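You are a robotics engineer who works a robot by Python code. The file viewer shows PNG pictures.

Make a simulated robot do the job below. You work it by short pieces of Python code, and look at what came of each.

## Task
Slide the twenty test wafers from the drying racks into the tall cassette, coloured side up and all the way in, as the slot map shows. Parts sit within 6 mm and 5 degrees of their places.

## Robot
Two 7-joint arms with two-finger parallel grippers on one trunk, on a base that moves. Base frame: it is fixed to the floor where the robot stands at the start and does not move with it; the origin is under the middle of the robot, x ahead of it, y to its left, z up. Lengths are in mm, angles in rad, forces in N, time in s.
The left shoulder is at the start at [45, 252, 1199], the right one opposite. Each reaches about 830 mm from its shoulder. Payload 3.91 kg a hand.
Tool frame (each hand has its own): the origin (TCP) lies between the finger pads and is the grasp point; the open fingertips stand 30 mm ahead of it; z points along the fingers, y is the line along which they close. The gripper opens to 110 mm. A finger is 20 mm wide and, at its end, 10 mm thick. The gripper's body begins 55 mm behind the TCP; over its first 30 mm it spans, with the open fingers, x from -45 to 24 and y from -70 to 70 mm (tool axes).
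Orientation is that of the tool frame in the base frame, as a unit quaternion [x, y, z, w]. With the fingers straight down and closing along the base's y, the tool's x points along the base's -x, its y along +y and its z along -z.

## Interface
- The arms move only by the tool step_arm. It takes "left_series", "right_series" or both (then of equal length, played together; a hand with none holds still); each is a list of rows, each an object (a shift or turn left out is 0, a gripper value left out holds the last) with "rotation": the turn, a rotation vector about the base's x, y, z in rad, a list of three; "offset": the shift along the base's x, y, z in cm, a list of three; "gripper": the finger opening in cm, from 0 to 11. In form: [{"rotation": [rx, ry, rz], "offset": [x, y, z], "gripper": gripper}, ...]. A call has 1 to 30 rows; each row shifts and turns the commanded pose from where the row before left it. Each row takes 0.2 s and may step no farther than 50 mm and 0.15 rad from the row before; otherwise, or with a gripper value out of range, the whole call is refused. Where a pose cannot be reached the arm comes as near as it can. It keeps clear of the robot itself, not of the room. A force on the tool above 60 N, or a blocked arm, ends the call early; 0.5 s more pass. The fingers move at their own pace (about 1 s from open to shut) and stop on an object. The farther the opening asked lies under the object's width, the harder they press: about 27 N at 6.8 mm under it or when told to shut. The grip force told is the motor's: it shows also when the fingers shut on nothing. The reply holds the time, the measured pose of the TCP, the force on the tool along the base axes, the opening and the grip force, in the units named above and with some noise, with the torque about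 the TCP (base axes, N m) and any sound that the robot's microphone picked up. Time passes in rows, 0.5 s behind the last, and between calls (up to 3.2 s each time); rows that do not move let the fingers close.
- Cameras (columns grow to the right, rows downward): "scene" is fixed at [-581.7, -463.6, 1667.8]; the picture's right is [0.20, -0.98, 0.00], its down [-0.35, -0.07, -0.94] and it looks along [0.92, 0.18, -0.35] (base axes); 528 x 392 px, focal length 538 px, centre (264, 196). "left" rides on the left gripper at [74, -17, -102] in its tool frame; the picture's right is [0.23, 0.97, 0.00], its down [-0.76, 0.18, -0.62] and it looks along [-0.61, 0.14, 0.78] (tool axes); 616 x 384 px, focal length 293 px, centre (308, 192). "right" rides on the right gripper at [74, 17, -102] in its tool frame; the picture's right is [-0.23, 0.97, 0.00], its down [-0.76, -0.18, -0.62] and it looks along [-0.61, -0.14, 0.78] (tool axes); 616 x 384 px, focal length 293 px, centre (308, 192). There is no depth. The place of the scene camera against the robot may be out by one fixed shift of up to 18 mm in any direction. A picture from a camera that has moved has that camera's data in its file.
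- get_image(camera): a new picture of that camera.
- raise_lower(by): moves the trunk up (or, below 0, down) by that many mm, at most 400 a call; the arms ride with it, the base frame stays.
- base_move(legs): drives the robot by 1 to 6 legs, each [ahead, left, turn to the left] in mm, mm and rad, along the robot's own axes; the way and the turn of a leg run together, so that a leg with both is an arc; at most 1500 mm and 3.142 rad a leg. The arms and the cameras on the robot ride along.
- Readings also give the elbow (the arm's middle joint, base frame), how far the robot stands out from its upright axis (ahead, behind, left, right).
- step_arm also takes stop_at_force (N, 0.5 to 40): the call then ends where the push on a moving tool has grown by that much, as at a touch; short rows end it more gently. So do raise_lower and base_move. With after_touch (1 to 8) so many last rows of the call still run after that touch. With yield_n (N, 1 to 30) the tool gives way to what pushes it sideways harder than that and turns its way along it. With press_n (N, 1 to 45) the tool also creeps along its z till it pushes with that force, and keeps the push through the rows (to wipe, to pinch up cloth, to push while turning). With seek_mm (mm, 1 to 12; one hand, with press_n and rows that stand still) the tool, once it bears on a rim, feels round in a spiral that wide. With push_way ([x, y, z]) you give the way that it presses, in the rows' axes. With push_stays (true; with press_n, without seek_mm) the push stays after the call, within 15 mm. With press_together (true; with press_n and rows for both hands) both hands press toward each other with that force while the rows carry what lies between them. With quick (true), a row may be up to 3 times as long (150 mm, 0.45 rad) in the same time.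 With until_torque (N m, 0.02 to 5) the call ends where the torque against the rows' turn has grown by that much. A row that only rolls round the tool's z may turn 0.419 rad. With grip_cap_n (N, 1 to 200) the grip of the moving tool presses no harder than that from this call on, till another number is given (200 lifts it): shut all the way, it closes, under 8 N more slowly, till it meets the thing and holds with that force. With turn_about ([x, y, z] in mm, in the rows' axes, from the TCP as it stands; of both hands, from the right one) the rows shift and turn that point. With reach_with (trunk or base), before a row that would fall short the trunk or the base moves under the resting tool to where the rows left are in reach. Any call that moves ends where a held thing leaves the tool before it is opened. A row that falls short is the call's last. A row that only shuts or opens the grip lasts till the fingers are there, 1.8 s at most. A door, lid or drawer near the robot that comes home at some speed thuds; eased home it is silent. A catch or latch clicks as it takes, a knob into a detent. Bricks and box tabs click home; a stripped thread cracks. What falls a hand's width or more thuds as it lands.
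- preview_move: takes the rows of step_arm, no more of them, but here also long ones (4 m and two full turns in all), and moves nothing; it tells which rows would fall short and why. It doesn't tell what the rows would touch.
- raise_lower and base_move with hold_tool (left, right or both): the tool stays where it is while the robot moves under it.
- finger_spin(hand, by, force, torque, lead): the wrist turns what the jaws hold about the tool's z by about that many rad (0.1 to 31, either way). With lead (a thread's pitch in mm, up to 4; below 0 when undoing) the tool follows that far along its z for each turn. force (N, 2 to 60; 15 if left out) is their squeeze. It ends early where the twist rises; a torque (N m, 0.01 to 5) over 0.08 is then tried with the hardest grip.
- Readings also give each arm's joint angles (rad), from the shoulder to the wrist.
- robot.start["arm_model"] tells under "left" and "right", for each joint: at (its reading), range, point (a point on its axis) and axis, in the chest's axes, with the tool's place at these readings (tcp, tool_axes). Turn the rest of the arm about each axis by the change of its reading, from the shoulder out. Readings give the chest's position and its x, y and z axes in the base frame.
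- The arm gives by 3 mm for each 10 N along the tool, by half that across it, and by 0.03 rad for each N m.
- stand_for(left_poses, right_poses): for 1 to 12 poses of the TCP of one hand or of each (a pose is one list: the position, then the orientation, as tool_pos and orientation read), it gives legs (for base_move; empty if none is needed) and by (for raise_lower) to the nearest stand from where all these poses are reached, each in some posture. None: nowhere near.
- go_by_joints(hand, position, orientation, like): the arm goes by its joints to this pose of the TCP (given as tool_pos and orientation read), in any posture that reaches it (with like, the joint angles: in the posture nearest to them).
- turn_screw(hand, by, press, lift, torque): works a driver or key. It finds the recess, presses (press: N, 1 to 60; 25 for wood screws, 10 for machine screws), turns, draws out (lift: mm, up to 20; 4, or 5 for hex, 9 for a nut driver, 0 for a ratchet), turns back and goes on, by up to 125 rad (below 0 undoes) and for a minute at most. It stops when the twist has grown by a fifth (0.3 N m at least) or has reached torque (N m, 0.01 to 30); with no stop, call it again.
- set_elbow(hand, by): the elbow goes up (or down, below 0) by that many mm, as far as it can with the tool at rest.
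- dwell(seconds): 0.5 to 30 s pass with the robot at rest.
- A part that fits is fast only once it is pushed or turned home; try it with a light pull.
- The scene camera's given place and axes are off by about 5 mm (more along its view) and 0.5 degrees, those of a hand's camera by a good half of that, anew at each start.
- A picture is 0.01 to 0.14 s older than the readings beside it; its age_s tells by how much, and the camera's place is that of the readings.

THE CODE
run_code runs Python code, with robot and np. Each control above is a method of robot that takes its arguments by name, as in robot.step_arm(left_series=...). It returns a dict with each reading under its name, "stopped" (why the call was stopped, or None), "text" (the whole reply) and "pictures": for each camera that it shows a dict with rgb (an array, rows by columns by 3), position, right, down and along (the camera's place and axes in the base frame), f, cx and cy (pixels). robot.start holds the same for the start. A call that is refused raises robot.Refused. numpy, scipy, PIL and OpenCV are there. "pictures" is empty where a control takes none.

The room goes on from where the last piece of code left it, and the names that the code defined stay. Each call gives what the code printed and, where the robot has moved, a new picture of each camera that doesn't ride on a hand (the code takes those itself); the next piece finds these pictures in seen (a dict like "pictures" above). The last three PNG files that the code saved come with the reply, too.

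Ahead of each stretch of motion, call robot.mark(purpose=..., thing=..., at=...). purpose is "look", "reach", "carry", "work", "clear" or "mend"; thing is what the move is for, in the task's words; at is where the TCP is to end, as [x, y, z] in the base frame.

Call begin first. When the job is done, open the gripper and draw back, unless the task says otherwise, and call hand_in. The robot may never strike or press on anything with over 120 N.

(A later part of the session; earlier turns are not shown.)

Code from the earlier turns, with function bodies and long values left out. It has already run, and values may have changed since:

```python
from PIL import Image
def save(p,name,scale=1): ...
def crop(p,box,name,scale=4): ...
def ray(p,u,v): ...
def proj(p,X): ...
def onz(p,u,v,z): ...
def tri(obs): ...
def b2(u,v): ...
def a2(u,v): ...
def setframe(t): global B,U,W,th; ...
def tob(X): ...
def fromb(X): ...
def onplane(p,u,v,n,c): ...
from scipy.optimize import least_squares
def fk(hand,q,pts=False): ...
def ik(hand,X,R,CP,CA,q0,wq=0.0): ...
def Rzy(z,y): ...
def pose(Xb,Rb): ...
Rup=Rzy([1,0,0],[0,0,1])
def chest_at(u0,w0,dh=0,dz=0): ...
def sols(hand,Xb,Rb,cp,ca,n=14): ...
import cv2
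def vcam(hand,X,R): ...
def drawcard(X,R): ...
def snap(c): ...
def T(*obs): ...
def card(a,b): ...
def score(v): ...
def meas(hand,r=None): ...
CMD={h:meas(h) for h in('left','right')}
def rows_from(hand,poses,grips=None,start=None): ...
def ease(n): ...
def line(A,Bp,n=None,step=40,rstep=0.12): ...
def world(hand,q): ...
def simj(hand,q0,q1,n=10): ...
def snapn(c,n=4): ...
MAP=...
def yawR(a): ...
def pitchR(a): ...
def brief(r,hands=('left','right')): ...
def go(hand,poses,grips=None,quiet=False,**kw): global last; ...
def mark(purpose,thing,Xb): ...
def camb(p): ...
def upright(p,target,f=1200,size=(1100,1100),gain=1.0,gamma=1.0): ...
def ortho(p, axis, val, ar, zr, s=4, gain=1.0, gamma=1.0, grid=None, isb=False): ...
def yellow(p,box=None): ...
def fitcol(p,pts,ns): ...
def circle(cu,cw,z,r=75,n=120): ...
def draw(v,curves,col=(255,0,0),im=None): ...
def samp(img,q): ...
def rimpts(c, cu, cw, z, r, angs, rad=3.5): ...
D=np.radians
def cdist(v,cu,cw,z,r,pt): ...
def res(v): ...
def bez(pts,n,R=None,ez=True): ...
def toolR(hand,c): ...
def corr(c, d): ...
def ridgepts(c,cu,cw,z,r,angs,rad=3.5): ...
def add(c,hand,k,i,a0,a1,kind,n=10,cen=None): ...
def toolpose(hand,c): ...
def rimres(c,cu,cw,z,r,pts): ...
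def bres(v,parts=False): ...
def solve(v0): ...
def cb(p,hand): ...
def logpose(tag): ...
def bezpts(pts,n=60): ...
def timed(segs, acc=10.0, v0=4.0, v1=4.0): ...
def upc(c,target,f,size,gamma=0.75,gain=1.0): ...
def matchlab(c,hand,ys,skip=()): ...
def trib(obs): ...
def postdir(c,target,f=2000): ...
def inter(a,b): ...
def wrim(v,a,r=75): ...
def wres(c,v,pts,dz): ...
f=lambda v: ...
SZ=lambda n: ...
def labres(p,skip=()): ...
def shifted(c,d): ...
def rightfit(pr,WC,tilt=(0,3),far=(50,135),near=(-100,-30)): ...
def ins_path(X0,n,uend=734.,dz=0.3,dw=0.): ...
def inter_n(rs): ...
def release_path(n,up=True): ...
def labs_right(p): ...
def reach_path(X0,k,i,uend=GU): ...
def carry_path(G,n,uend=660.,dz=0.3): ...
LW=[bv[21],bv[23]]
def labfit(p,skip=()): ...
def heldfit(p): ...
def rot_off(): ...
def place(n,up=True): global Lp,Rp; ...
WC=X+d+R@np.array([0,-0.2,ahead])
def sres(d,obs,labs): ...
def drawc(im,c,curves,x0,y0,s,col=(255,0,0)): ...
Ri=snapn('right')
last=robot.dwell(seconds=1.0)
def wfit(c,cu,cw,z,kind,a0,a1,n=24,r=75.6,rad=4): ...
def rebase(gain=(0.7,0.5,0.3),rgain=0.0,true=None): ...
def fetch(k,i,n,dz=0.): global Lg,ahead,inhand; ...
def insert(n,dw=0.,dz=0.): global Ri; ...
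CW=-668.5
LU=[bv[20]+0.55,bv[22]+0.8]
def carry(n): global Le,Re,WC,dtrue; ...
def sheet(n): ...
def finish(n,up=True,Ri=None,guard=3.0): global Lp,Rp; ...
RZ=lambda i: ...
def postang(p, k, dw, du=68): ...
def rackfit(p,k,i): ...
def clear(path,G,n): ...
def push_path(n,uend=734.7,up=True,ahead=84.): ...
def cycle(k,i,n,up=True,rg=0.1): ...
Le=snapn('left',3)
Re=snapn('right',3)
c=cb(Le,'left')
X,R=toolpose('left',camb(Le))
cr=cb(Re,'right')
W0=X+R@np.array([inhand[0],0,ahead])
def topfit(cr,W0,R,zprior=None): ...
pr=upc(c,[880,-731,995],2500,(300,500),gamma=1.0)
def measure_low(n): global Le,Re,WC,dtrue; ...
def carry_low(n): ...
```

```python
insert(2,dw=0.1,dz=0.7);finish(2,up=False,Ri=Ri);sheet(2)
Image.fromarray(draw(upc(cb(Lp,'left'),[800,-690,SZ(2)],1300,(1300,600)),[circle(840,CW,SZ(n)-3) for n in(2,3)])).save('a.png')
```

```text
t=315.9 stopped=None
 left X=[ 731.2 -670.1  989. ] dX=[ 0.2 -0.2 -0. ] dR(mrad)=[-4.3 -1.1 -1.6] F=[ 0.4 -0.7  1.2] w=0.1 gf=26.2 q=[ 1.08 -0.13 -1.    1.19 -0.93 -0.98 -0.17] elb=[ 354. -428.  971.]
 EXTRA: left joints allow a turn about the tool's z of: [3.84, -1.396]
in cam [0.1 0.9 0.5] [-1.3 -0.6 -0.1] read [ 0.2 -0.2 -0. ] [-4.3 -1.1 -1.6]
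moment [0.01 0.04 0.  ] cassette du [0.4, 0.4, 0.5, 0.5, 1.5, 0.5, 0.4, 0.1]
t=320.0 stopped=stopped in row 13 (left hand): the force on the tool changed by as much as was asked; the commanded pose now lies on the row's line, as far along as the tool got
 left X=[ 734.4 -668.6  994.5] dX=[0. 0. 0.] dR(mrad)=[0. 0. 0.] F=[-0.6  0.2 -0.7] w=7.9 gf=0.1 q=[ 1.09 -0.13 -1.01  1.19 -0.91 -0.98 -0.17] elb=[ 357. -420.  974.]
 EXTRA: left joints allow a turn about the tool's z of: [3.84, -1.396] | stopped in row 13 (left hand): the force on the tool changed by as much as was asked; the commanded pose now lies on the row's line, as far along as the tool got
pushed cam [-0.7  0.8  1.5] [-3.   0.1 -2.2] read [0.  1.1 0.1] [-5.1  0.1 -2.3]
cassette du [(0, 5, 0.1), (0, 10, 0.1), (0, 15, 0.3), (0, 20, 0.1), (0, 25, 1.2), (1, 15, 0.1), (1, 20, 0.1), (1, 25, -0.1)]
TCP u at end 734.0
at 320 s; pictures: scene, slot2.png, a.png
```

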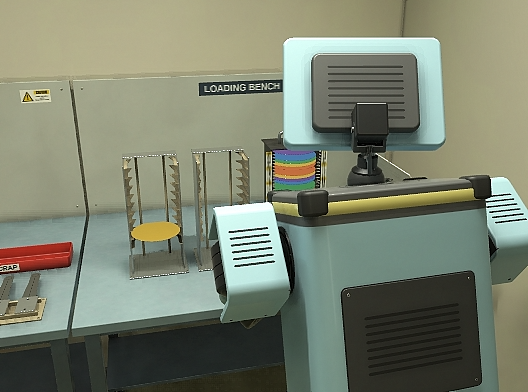

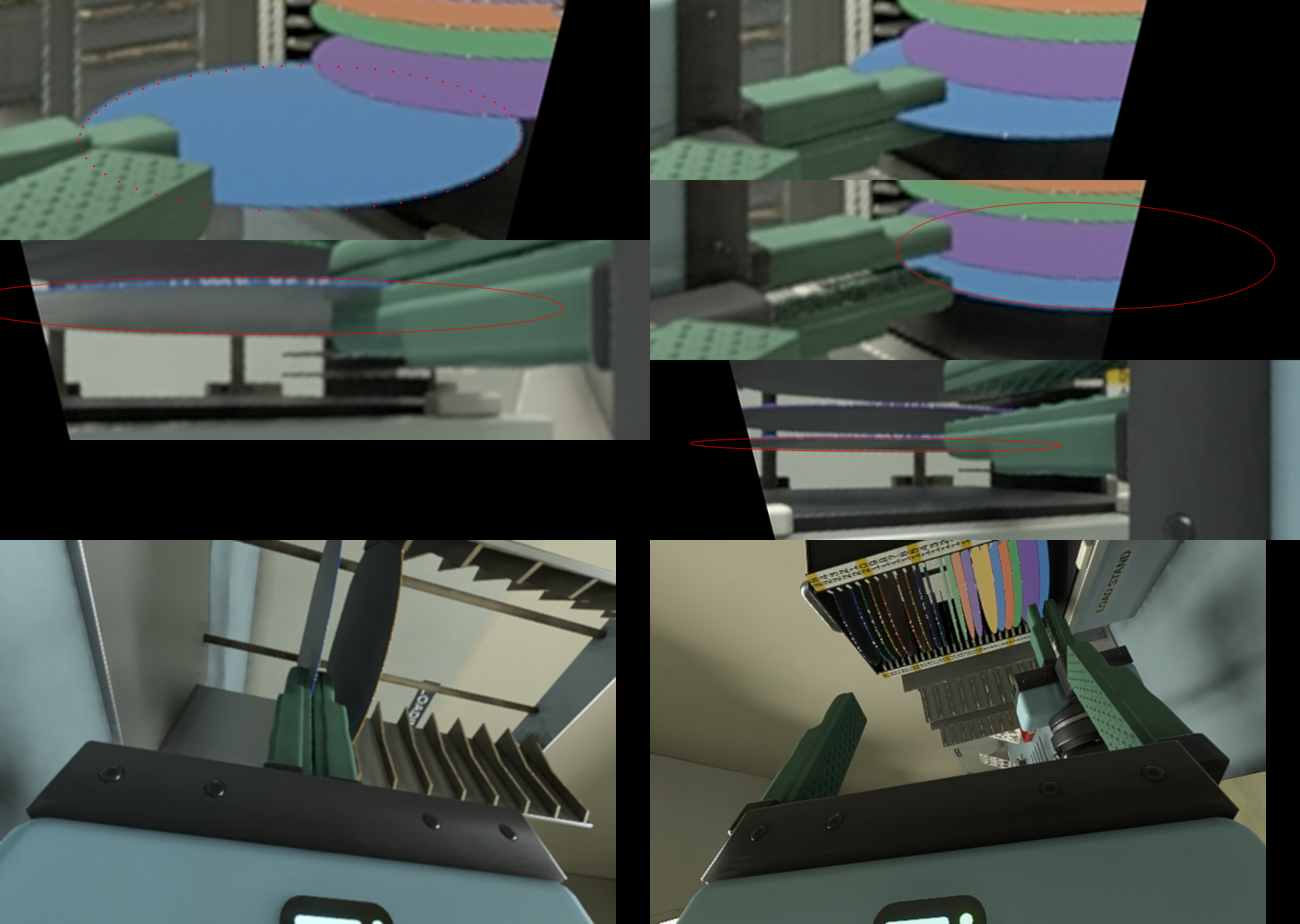

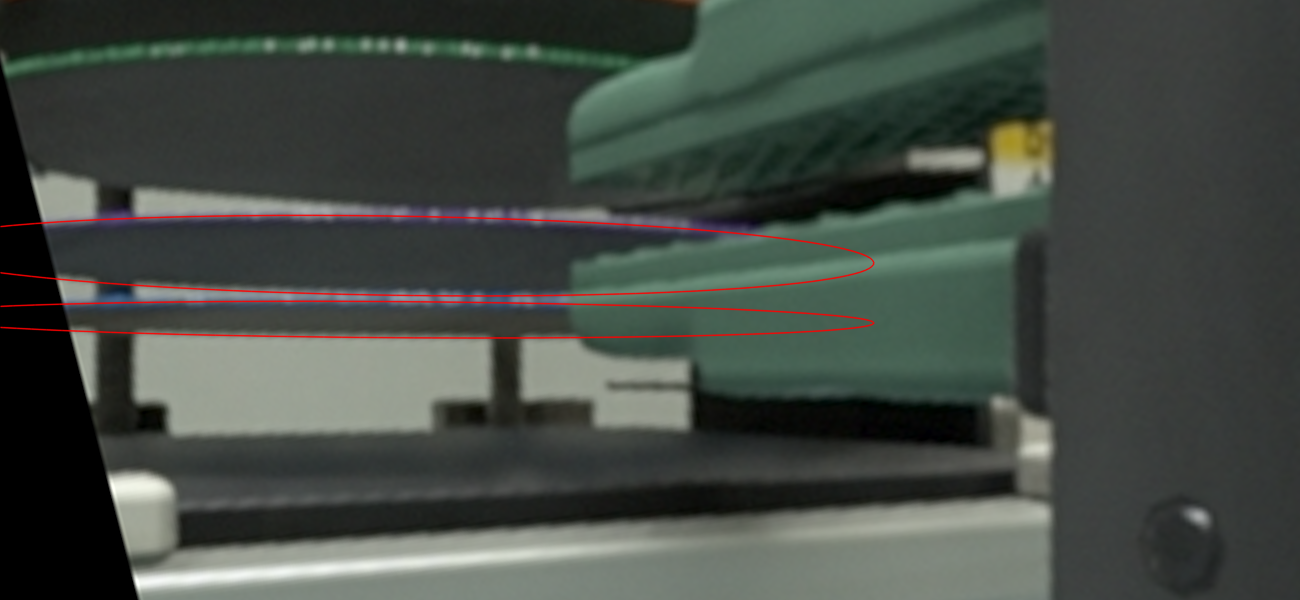

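```python
v=upc(cb(Lp,'left'),[800,-690,SZ(2)],1300,(1300,600))
print('plate edge',onplane(v,450,560,[1,0,0],748.5),'floor top',onplane(v,450,496,[1,0,0],763),'floor foot',onplane(v,450,531,[1,0,0],763),'locator',onplane(v,150,476,[1,0,0],757))
rebase((0.5,0.5,0.4),0.2)
fetch(1,1,1);carry_low(1)
```

```text
plate edge [ 748.5  -638.84  960.92] floor top [ 763.   -644.33  965.61] floor foot [ 763.   -644.33  961.84] locator [ 757.   -612.93  969.4 ]
t=324.1 stopped=None
 left X=[ 752.6 -230.6  970.9] dX=[-1.1 -1.7  1. ] dR(mrad)=[1.2 0.8 1.6] F=[ 0.2 -0.8  0.1] w=0.0 gf=25.7 q=[ 0.88  0.76 -0.67  1.47 -0.73 -0.38  0.06] elb=[ 269. -141.  997.]
 EXTRA: left joints allow a turn about the tool's z of: [4.014, -5.934]
grip cam [-0.   0.5  1. ] [ 3.6 -0.4  2.3] read [-1.1 -1.7  1. ] [1.2 0.8 1.6]
true-cmd [-0.25  0.26  0.98] 2 0.11 in hand (left, up, ahead) [ 0.51 -1.42 85.64]
least gap 11.9
t=329.2 stopped=None
 left X=[ 661.  -668.3  980. ] dX=[ 1.   0.7 -0.1] dR(mrad)=[1.2 0.8 1.6] F=[ 0.5  0.3 -0.4] w=0.0 gf=25.8 q=[ 0.88 -0.1  -0.99  1.45 -1.01 -1.05 -0.3 ] elb=[ 306. -414.  931.]
 EXTRA: left joints allow a turn about the tool's z of: [3.84, -1.047]
entry cam [ 3.1 -0.3  0.1] [3.4 0.3 2. ] read [ 1.   0.7 -0.1] [1.2 0.8 1.6]
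labels [-1.86  0.04  0.35] 2 0.11 W1 [ 747.63 -668.59  980.28] right (array([ 747.21, -667.13,  980.74,   -3.3 ,   -0.98]), 12, 9, np.float64(0.10306212390507169)) wafer-slot w,z [0.64 0.21]
at 329 s; pictures: scene, grip.png, entry.png
```

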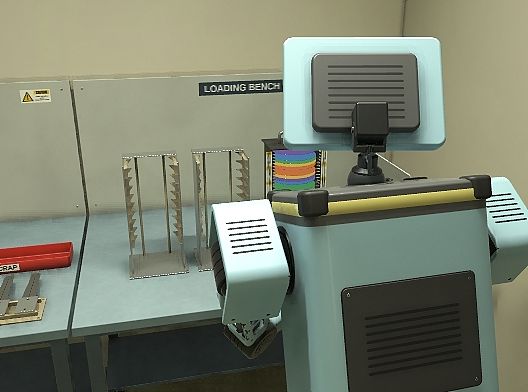

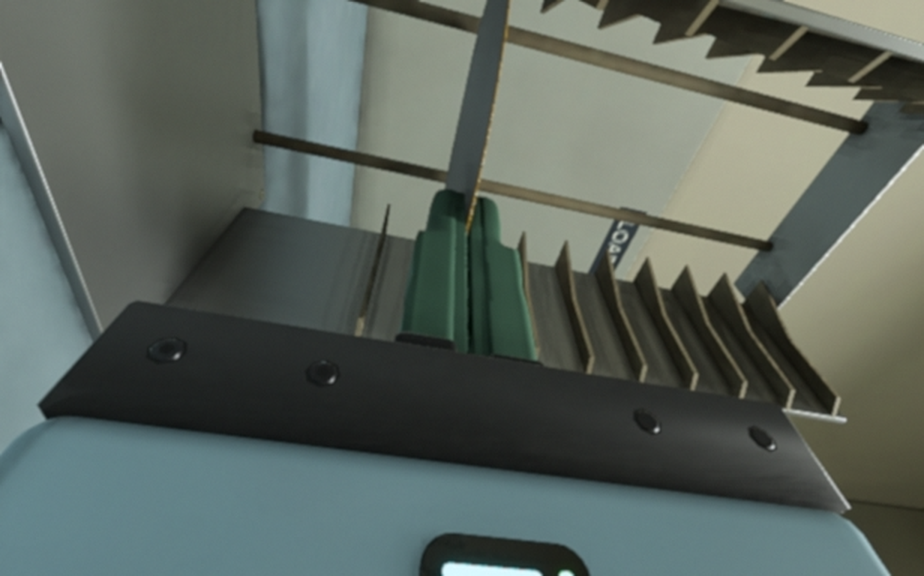

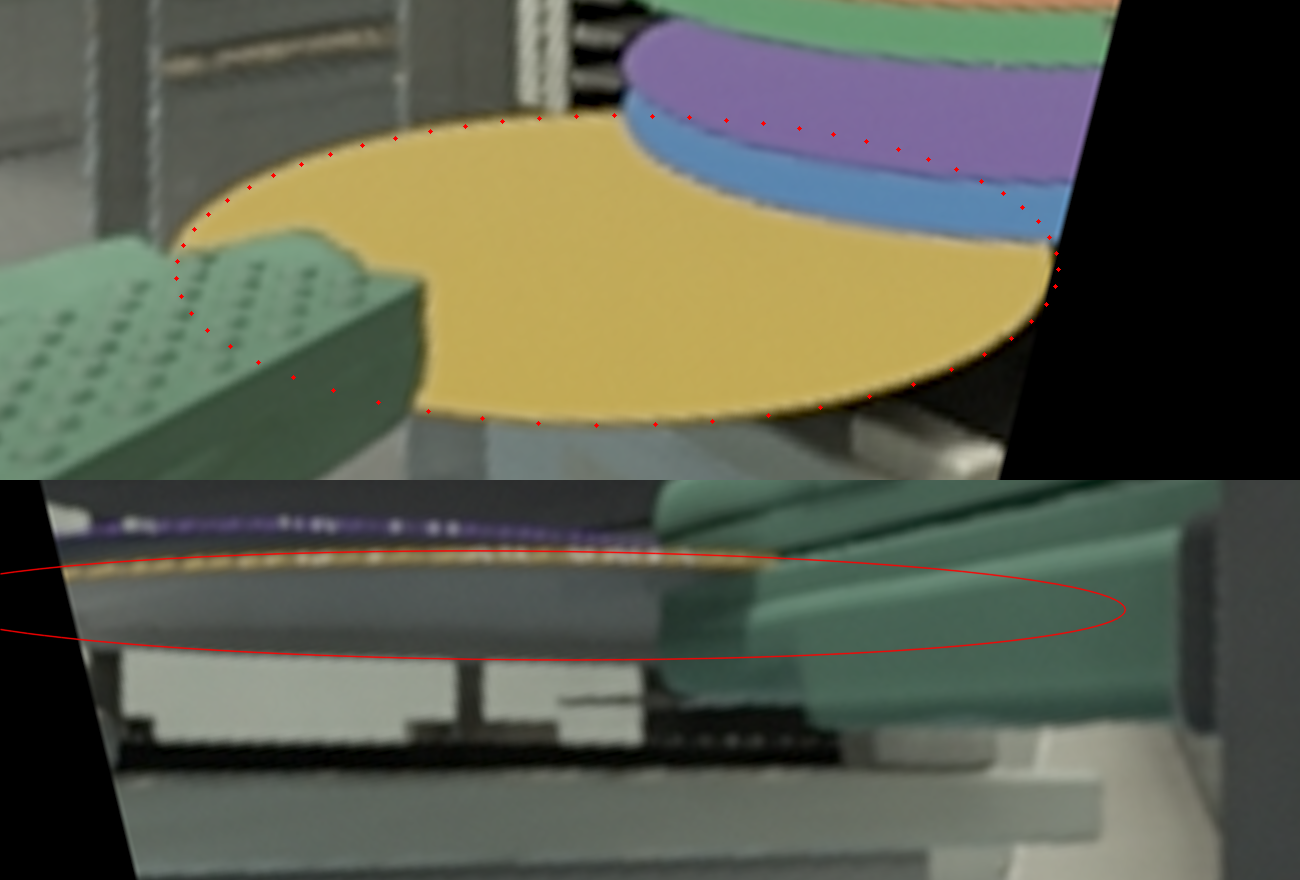

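```python
n=1
err=WC[1:]-[CW+0.2,SZ(n)+0.2]
X0=CMD['left'][0]+[dtrue[0]*0.5,0,0];CMD['left']=(X0,CMD['left'][1])
w=X0[1]-0.8*err[0];zs=X0[2]-0.6*err[1];uend=728.5
path=[np.array([u,w,zs-1.6*np.clip((u-(uend-20))/20,0,1)]) for u in np.linspace(X0[0],uend,16)[1:]]
go('left',[(X,Rup) for X in path],stop_at_force=3.5)
Ri=snap('right');logpose('in');print('moment',tob(last['left_moment']))
assert not last['stopped']
rebase((0.6,0.3,0.5))
finish(1,up=False,Ri=Ri);sheet(1)
Image.fromarray(draw(upc(cb(Lp,'left'),[800,-690,SZ(2)],1300,(1300,600)),[circle(840,CW,SZ(n)-3) for n in(1,2,3)])).save('a.png')
```

```text
t=332.6 stopped=None
 left X=[ 728.2 -668.4  977.2] dX=[-0.3  1.  -1.3] dR(mrad)=[1.2 0.8 1.6] F=[-0.1  0.4 -0.3] w=0.0 gf=26.0 q=[ 1.02 -0.16 -0.94  1.18 -1.01 -0.93 -0.18] elb=[ 341. -433.  957.]
 EXTRA: left joints allow a turn about the tool's z of: [3.84, -1.222]
in cam [-0.3 -0.8 -1.1] [3.7 1.9 3. ] read [-0.3  1.  -1.3] [1.2 0.8 1.6]
moment [0.   0.01 0.01]
t=336.4 stopped=None
 left X=[ 734.  -667.7  985.3] dX=[-2.2  1.7  0.4] dR(mrad)=[ 1.5 -2.4  2.8] F=[-2.2  0.2  1. ] w=8.0 gf=0.0 q=[ 1.05 -0.16 -0.94  1.16 -0.99 -0.93 -0.18] elb=[ 346. -434.  966.]
 EXTRA: left joints allow a turn about the tool's z of: [3.84, -1.047]
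pushed cam [-1.5  0.5  0.4] [ 2.4 -1.5  1.8] read [-2.2  1.7  0.4] [ 1.5 -2.4  2.8]
cassette du [(0, 5, 0.1), (0, 10, 0.0), (0, 15, 0.1), (0, 20, 0.1), (0, 25, 1.3), (1, 15, 0.2), (1, 20, 0.1), (1, 25, -0.1)]
TCP u at end 734.4
at 336 s; pictures: scene, slot1.png, a.png
```

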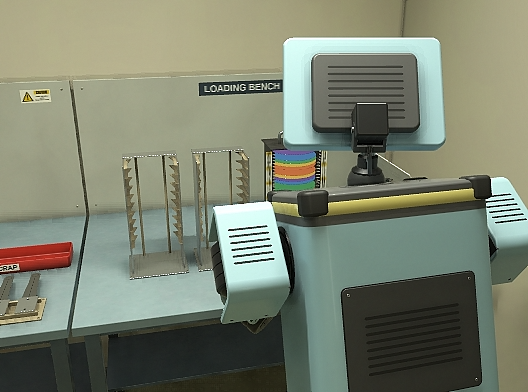

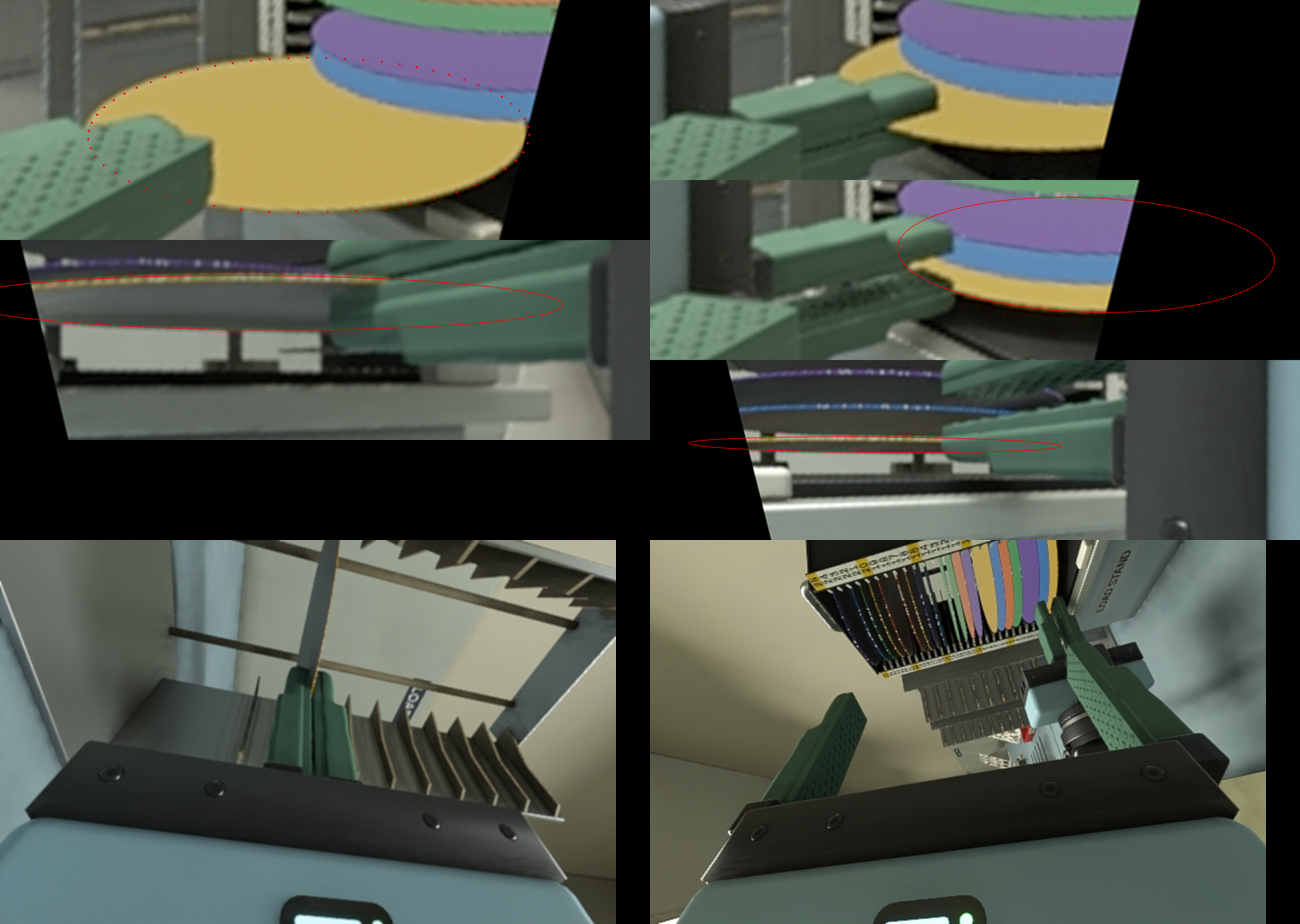

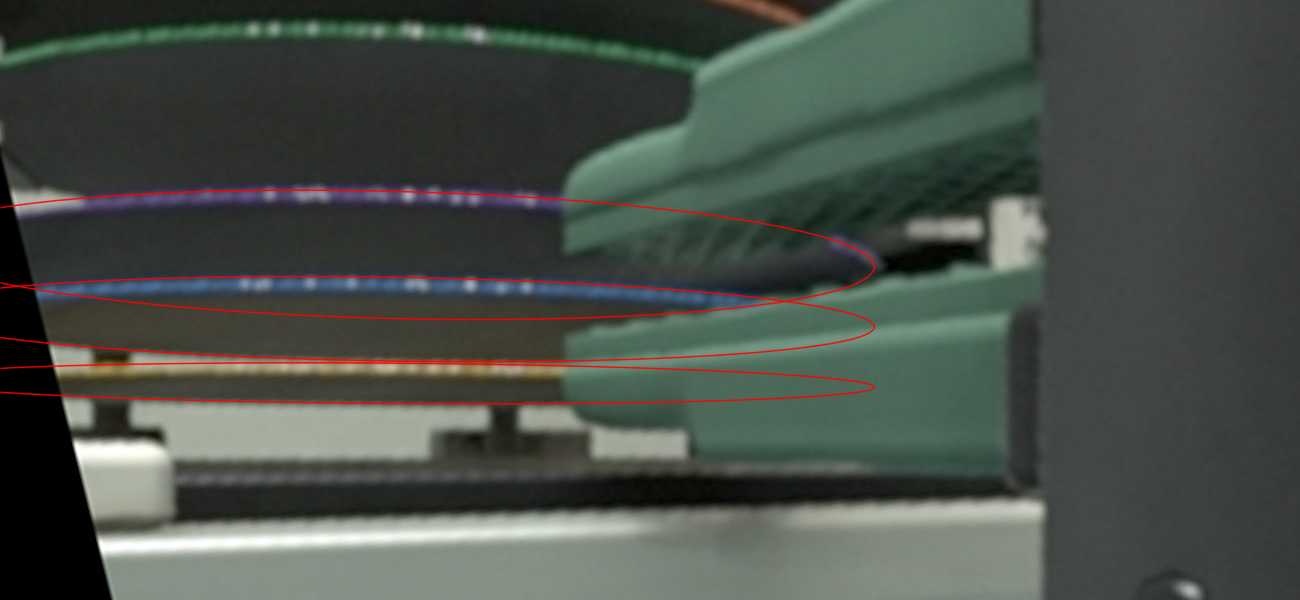

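```python
X0=CMD['left'][0];Xe=np.array([610,-625,1100.])
path=timed([(bezpts([X0,[705,X0[1],X0[2]]],10),22),(bezpts([[705,X0[1],X0[2]],[640,X0[1],X0[2]],Xe],40),40)],acc=11)
gr=[None if X[0]>700 else 110 for X in path]
print(robot.preview_move(left_series=rows_from('left',[(X,Rup) for X in path]))['text'],gr)
mark('clear','cassette',Xe)
go('left',[(X,Rup) for X in path],gr)
LF=snapn('left',4);RF=snapn('right',4);SF=snapn('scene',2);print(labs_right(RF))
a=upc(cb(LF,'left'),[790,-668,1095],1300,(1000,1300),gamma=0.7)['rgb'];Image.fromarray(a).save('a.png')
vf=upc(cb(RF,'right'),[790,-668,1095],1650,(1000,1400),gamma=0.7);Image.fromarray(vf['rgb']).save('b.png')
print(last['text'])
```

```text
every row is in reach [None, None, 110, 110, 110, 110, 110, 110, 110]
t=338.6 stopped=None
 left X=[ 608.9 -622.5 1100.9] dX=[-1.1  2.5  0.9] dR(mrad)=[1.6 2.7 3.5] F=[ 0.8 -0.   0.8] w=109.8 gf=0.1 q=[ 0.89 -0.03 -0.92  1.94 -0.79 -1.29 -0.71] elb=[ 311. -392.  930.]
 EXTRA: left joints allow a turn about the tool's z of: [3.84, -0.873]
[(0, 5, 0.3, 0.24), (0, 10, 0.14, 0.28), (0, 15, 0.41, 0.19), (0, 20, 0.36, 0.16), (0, 25, 1.49, 0.15), (1, 15, 0.39, 0.18), (1, 20, 0.3, -0.21), (1, 25, 0.14, -0.21)]
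clock: 338.6
left_tool_pos: [813.9, -309.7, 1100.9]
left_orientation: [0.381, 0.597, 0.596, 0.379]
left_force: [0.7, 0.3, 0.8]
left_moment: [-0.03, -0.02, -0.01]
left_gripper_width: 109.8
left_grip_force: 0.1
left_joint angles: [0.892, -0.031, -0.923, 1.944, -0.789, -1.286, -0.712]
left_elbow: [446.6, -225.1, 929.7]
right_tool_pos: [884.6, -505.4, 1105.3]
right_orientation: [0.715, -0.206, 0.185, -0.643]
right_force: [0.4, -0.2, -0.1]
right_moment: [0.0, -0.03, 0.02]
right_gripper_width: 110.0
right_grip_force: 0.0
right_joint angles: [0.883, 1.182, -0.677, 2.283, -2.848, 0.429, 2.527]
right_elbow: [693.9, -959.5, 1092.8]
left joints allow a turn about the tool's z of: [3.84, -0.873]
trunk travel left (down, up): [-458.0, 56.0]
robot x, y, heading: [333.3, -521.9, 0.446]
stands out: [558.0, 280.0, 317.0, 630.0]
chest position: [352.2, -510.2, 1206.9]
chest axes: [[0.851, 0.4076, -0.3311], [-0.432, 0.9019, 0.0], [0.2986, 0.1431, 0.9436]]
at 339 s; pictures: scene, a.png, b.png
```

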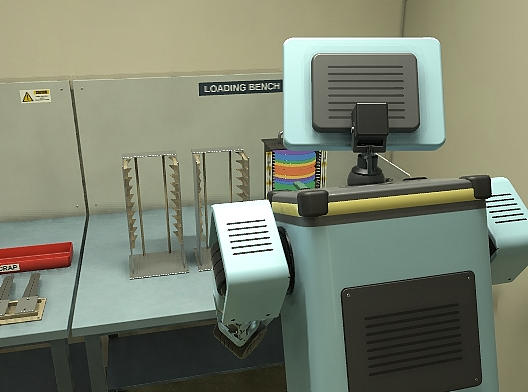

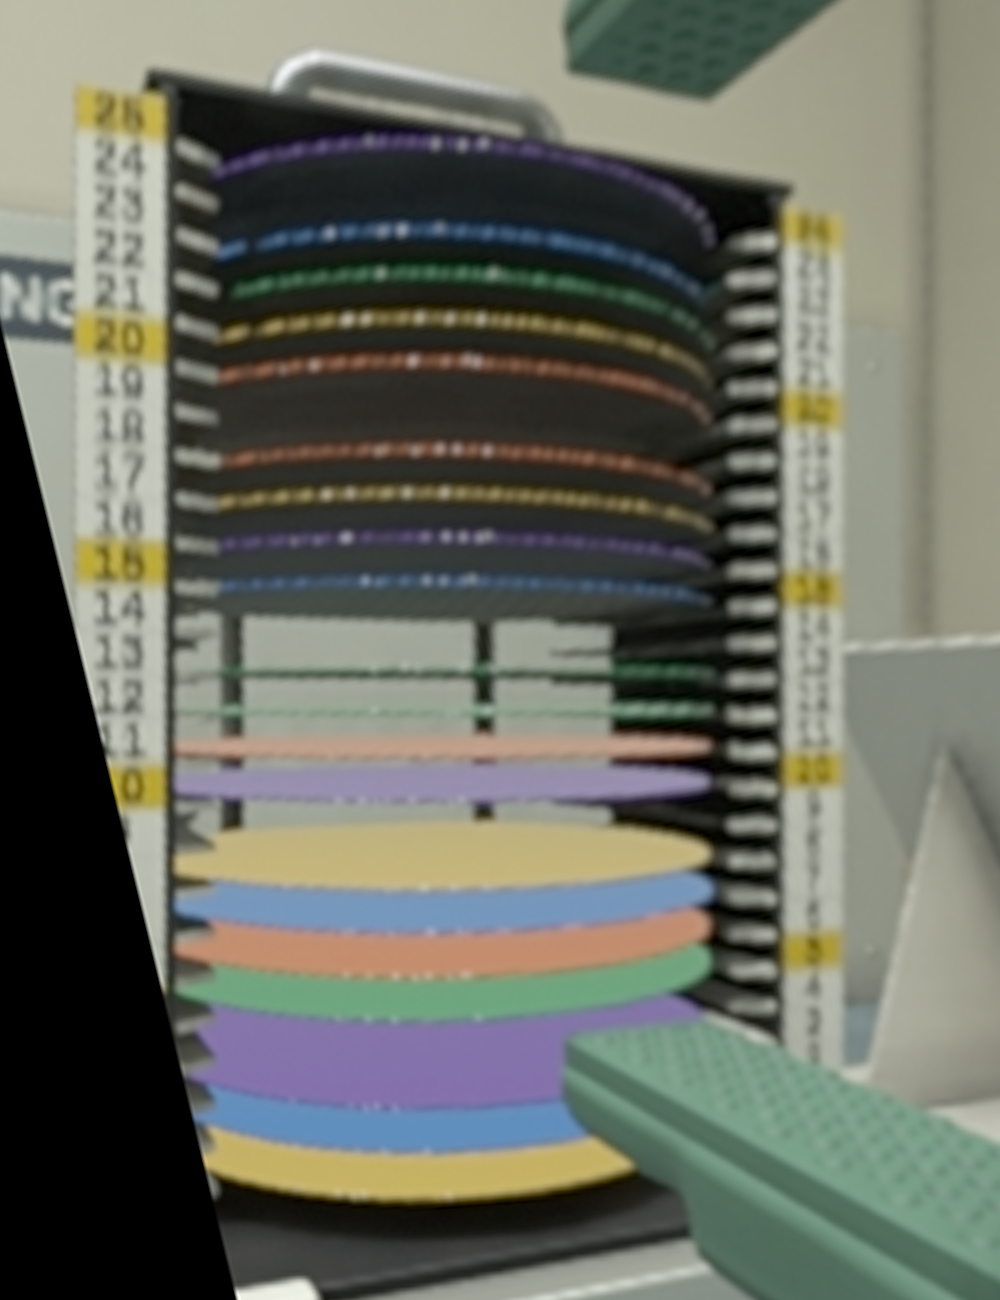

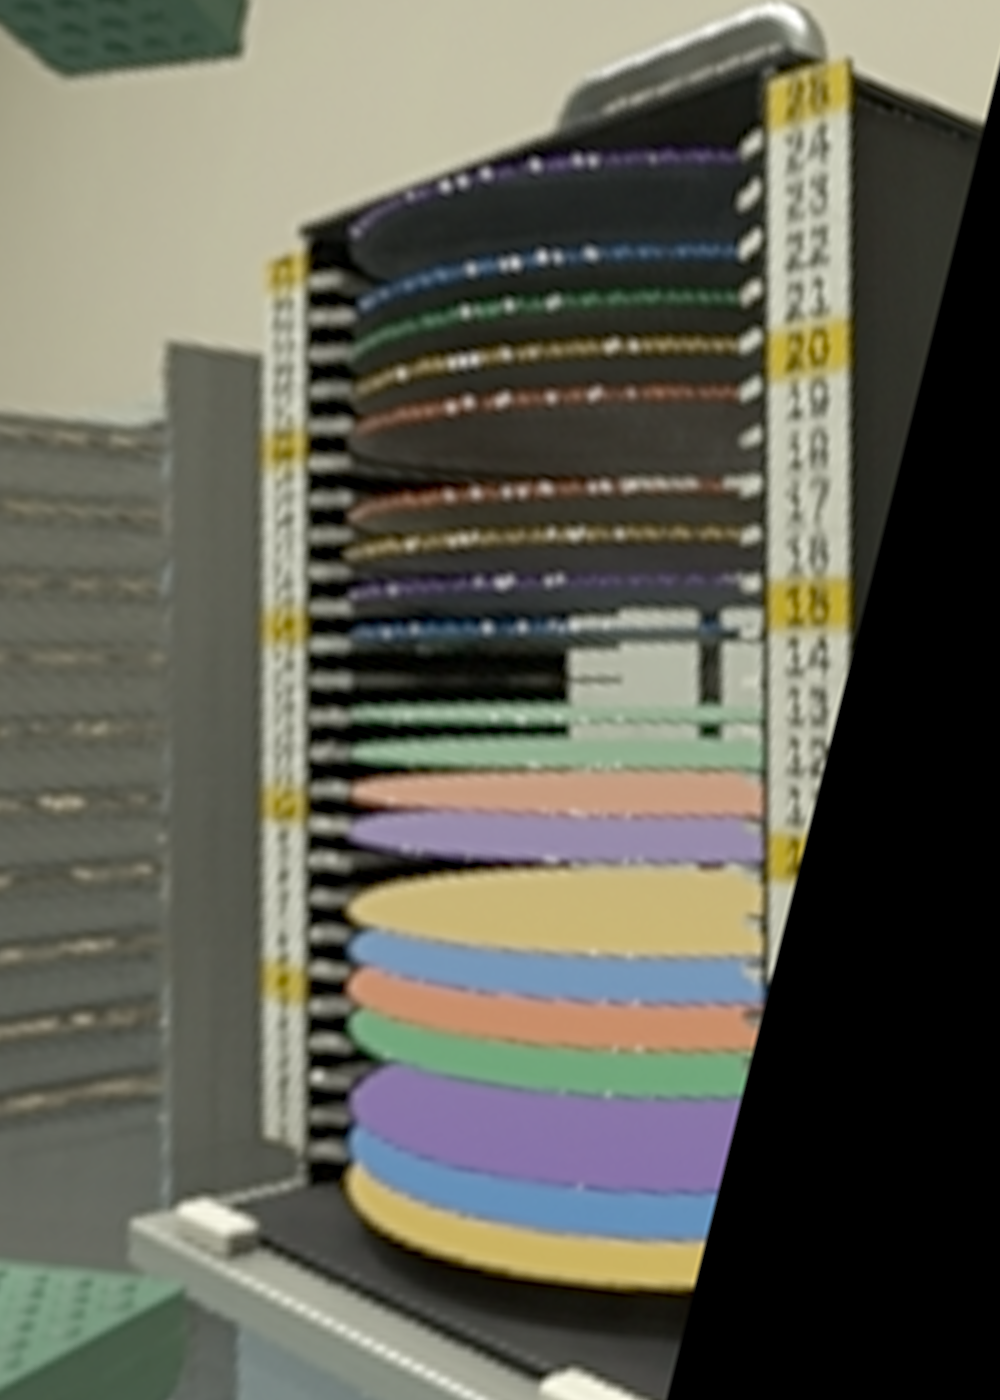

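Request:
hand_in()

```text
Handed in.
```

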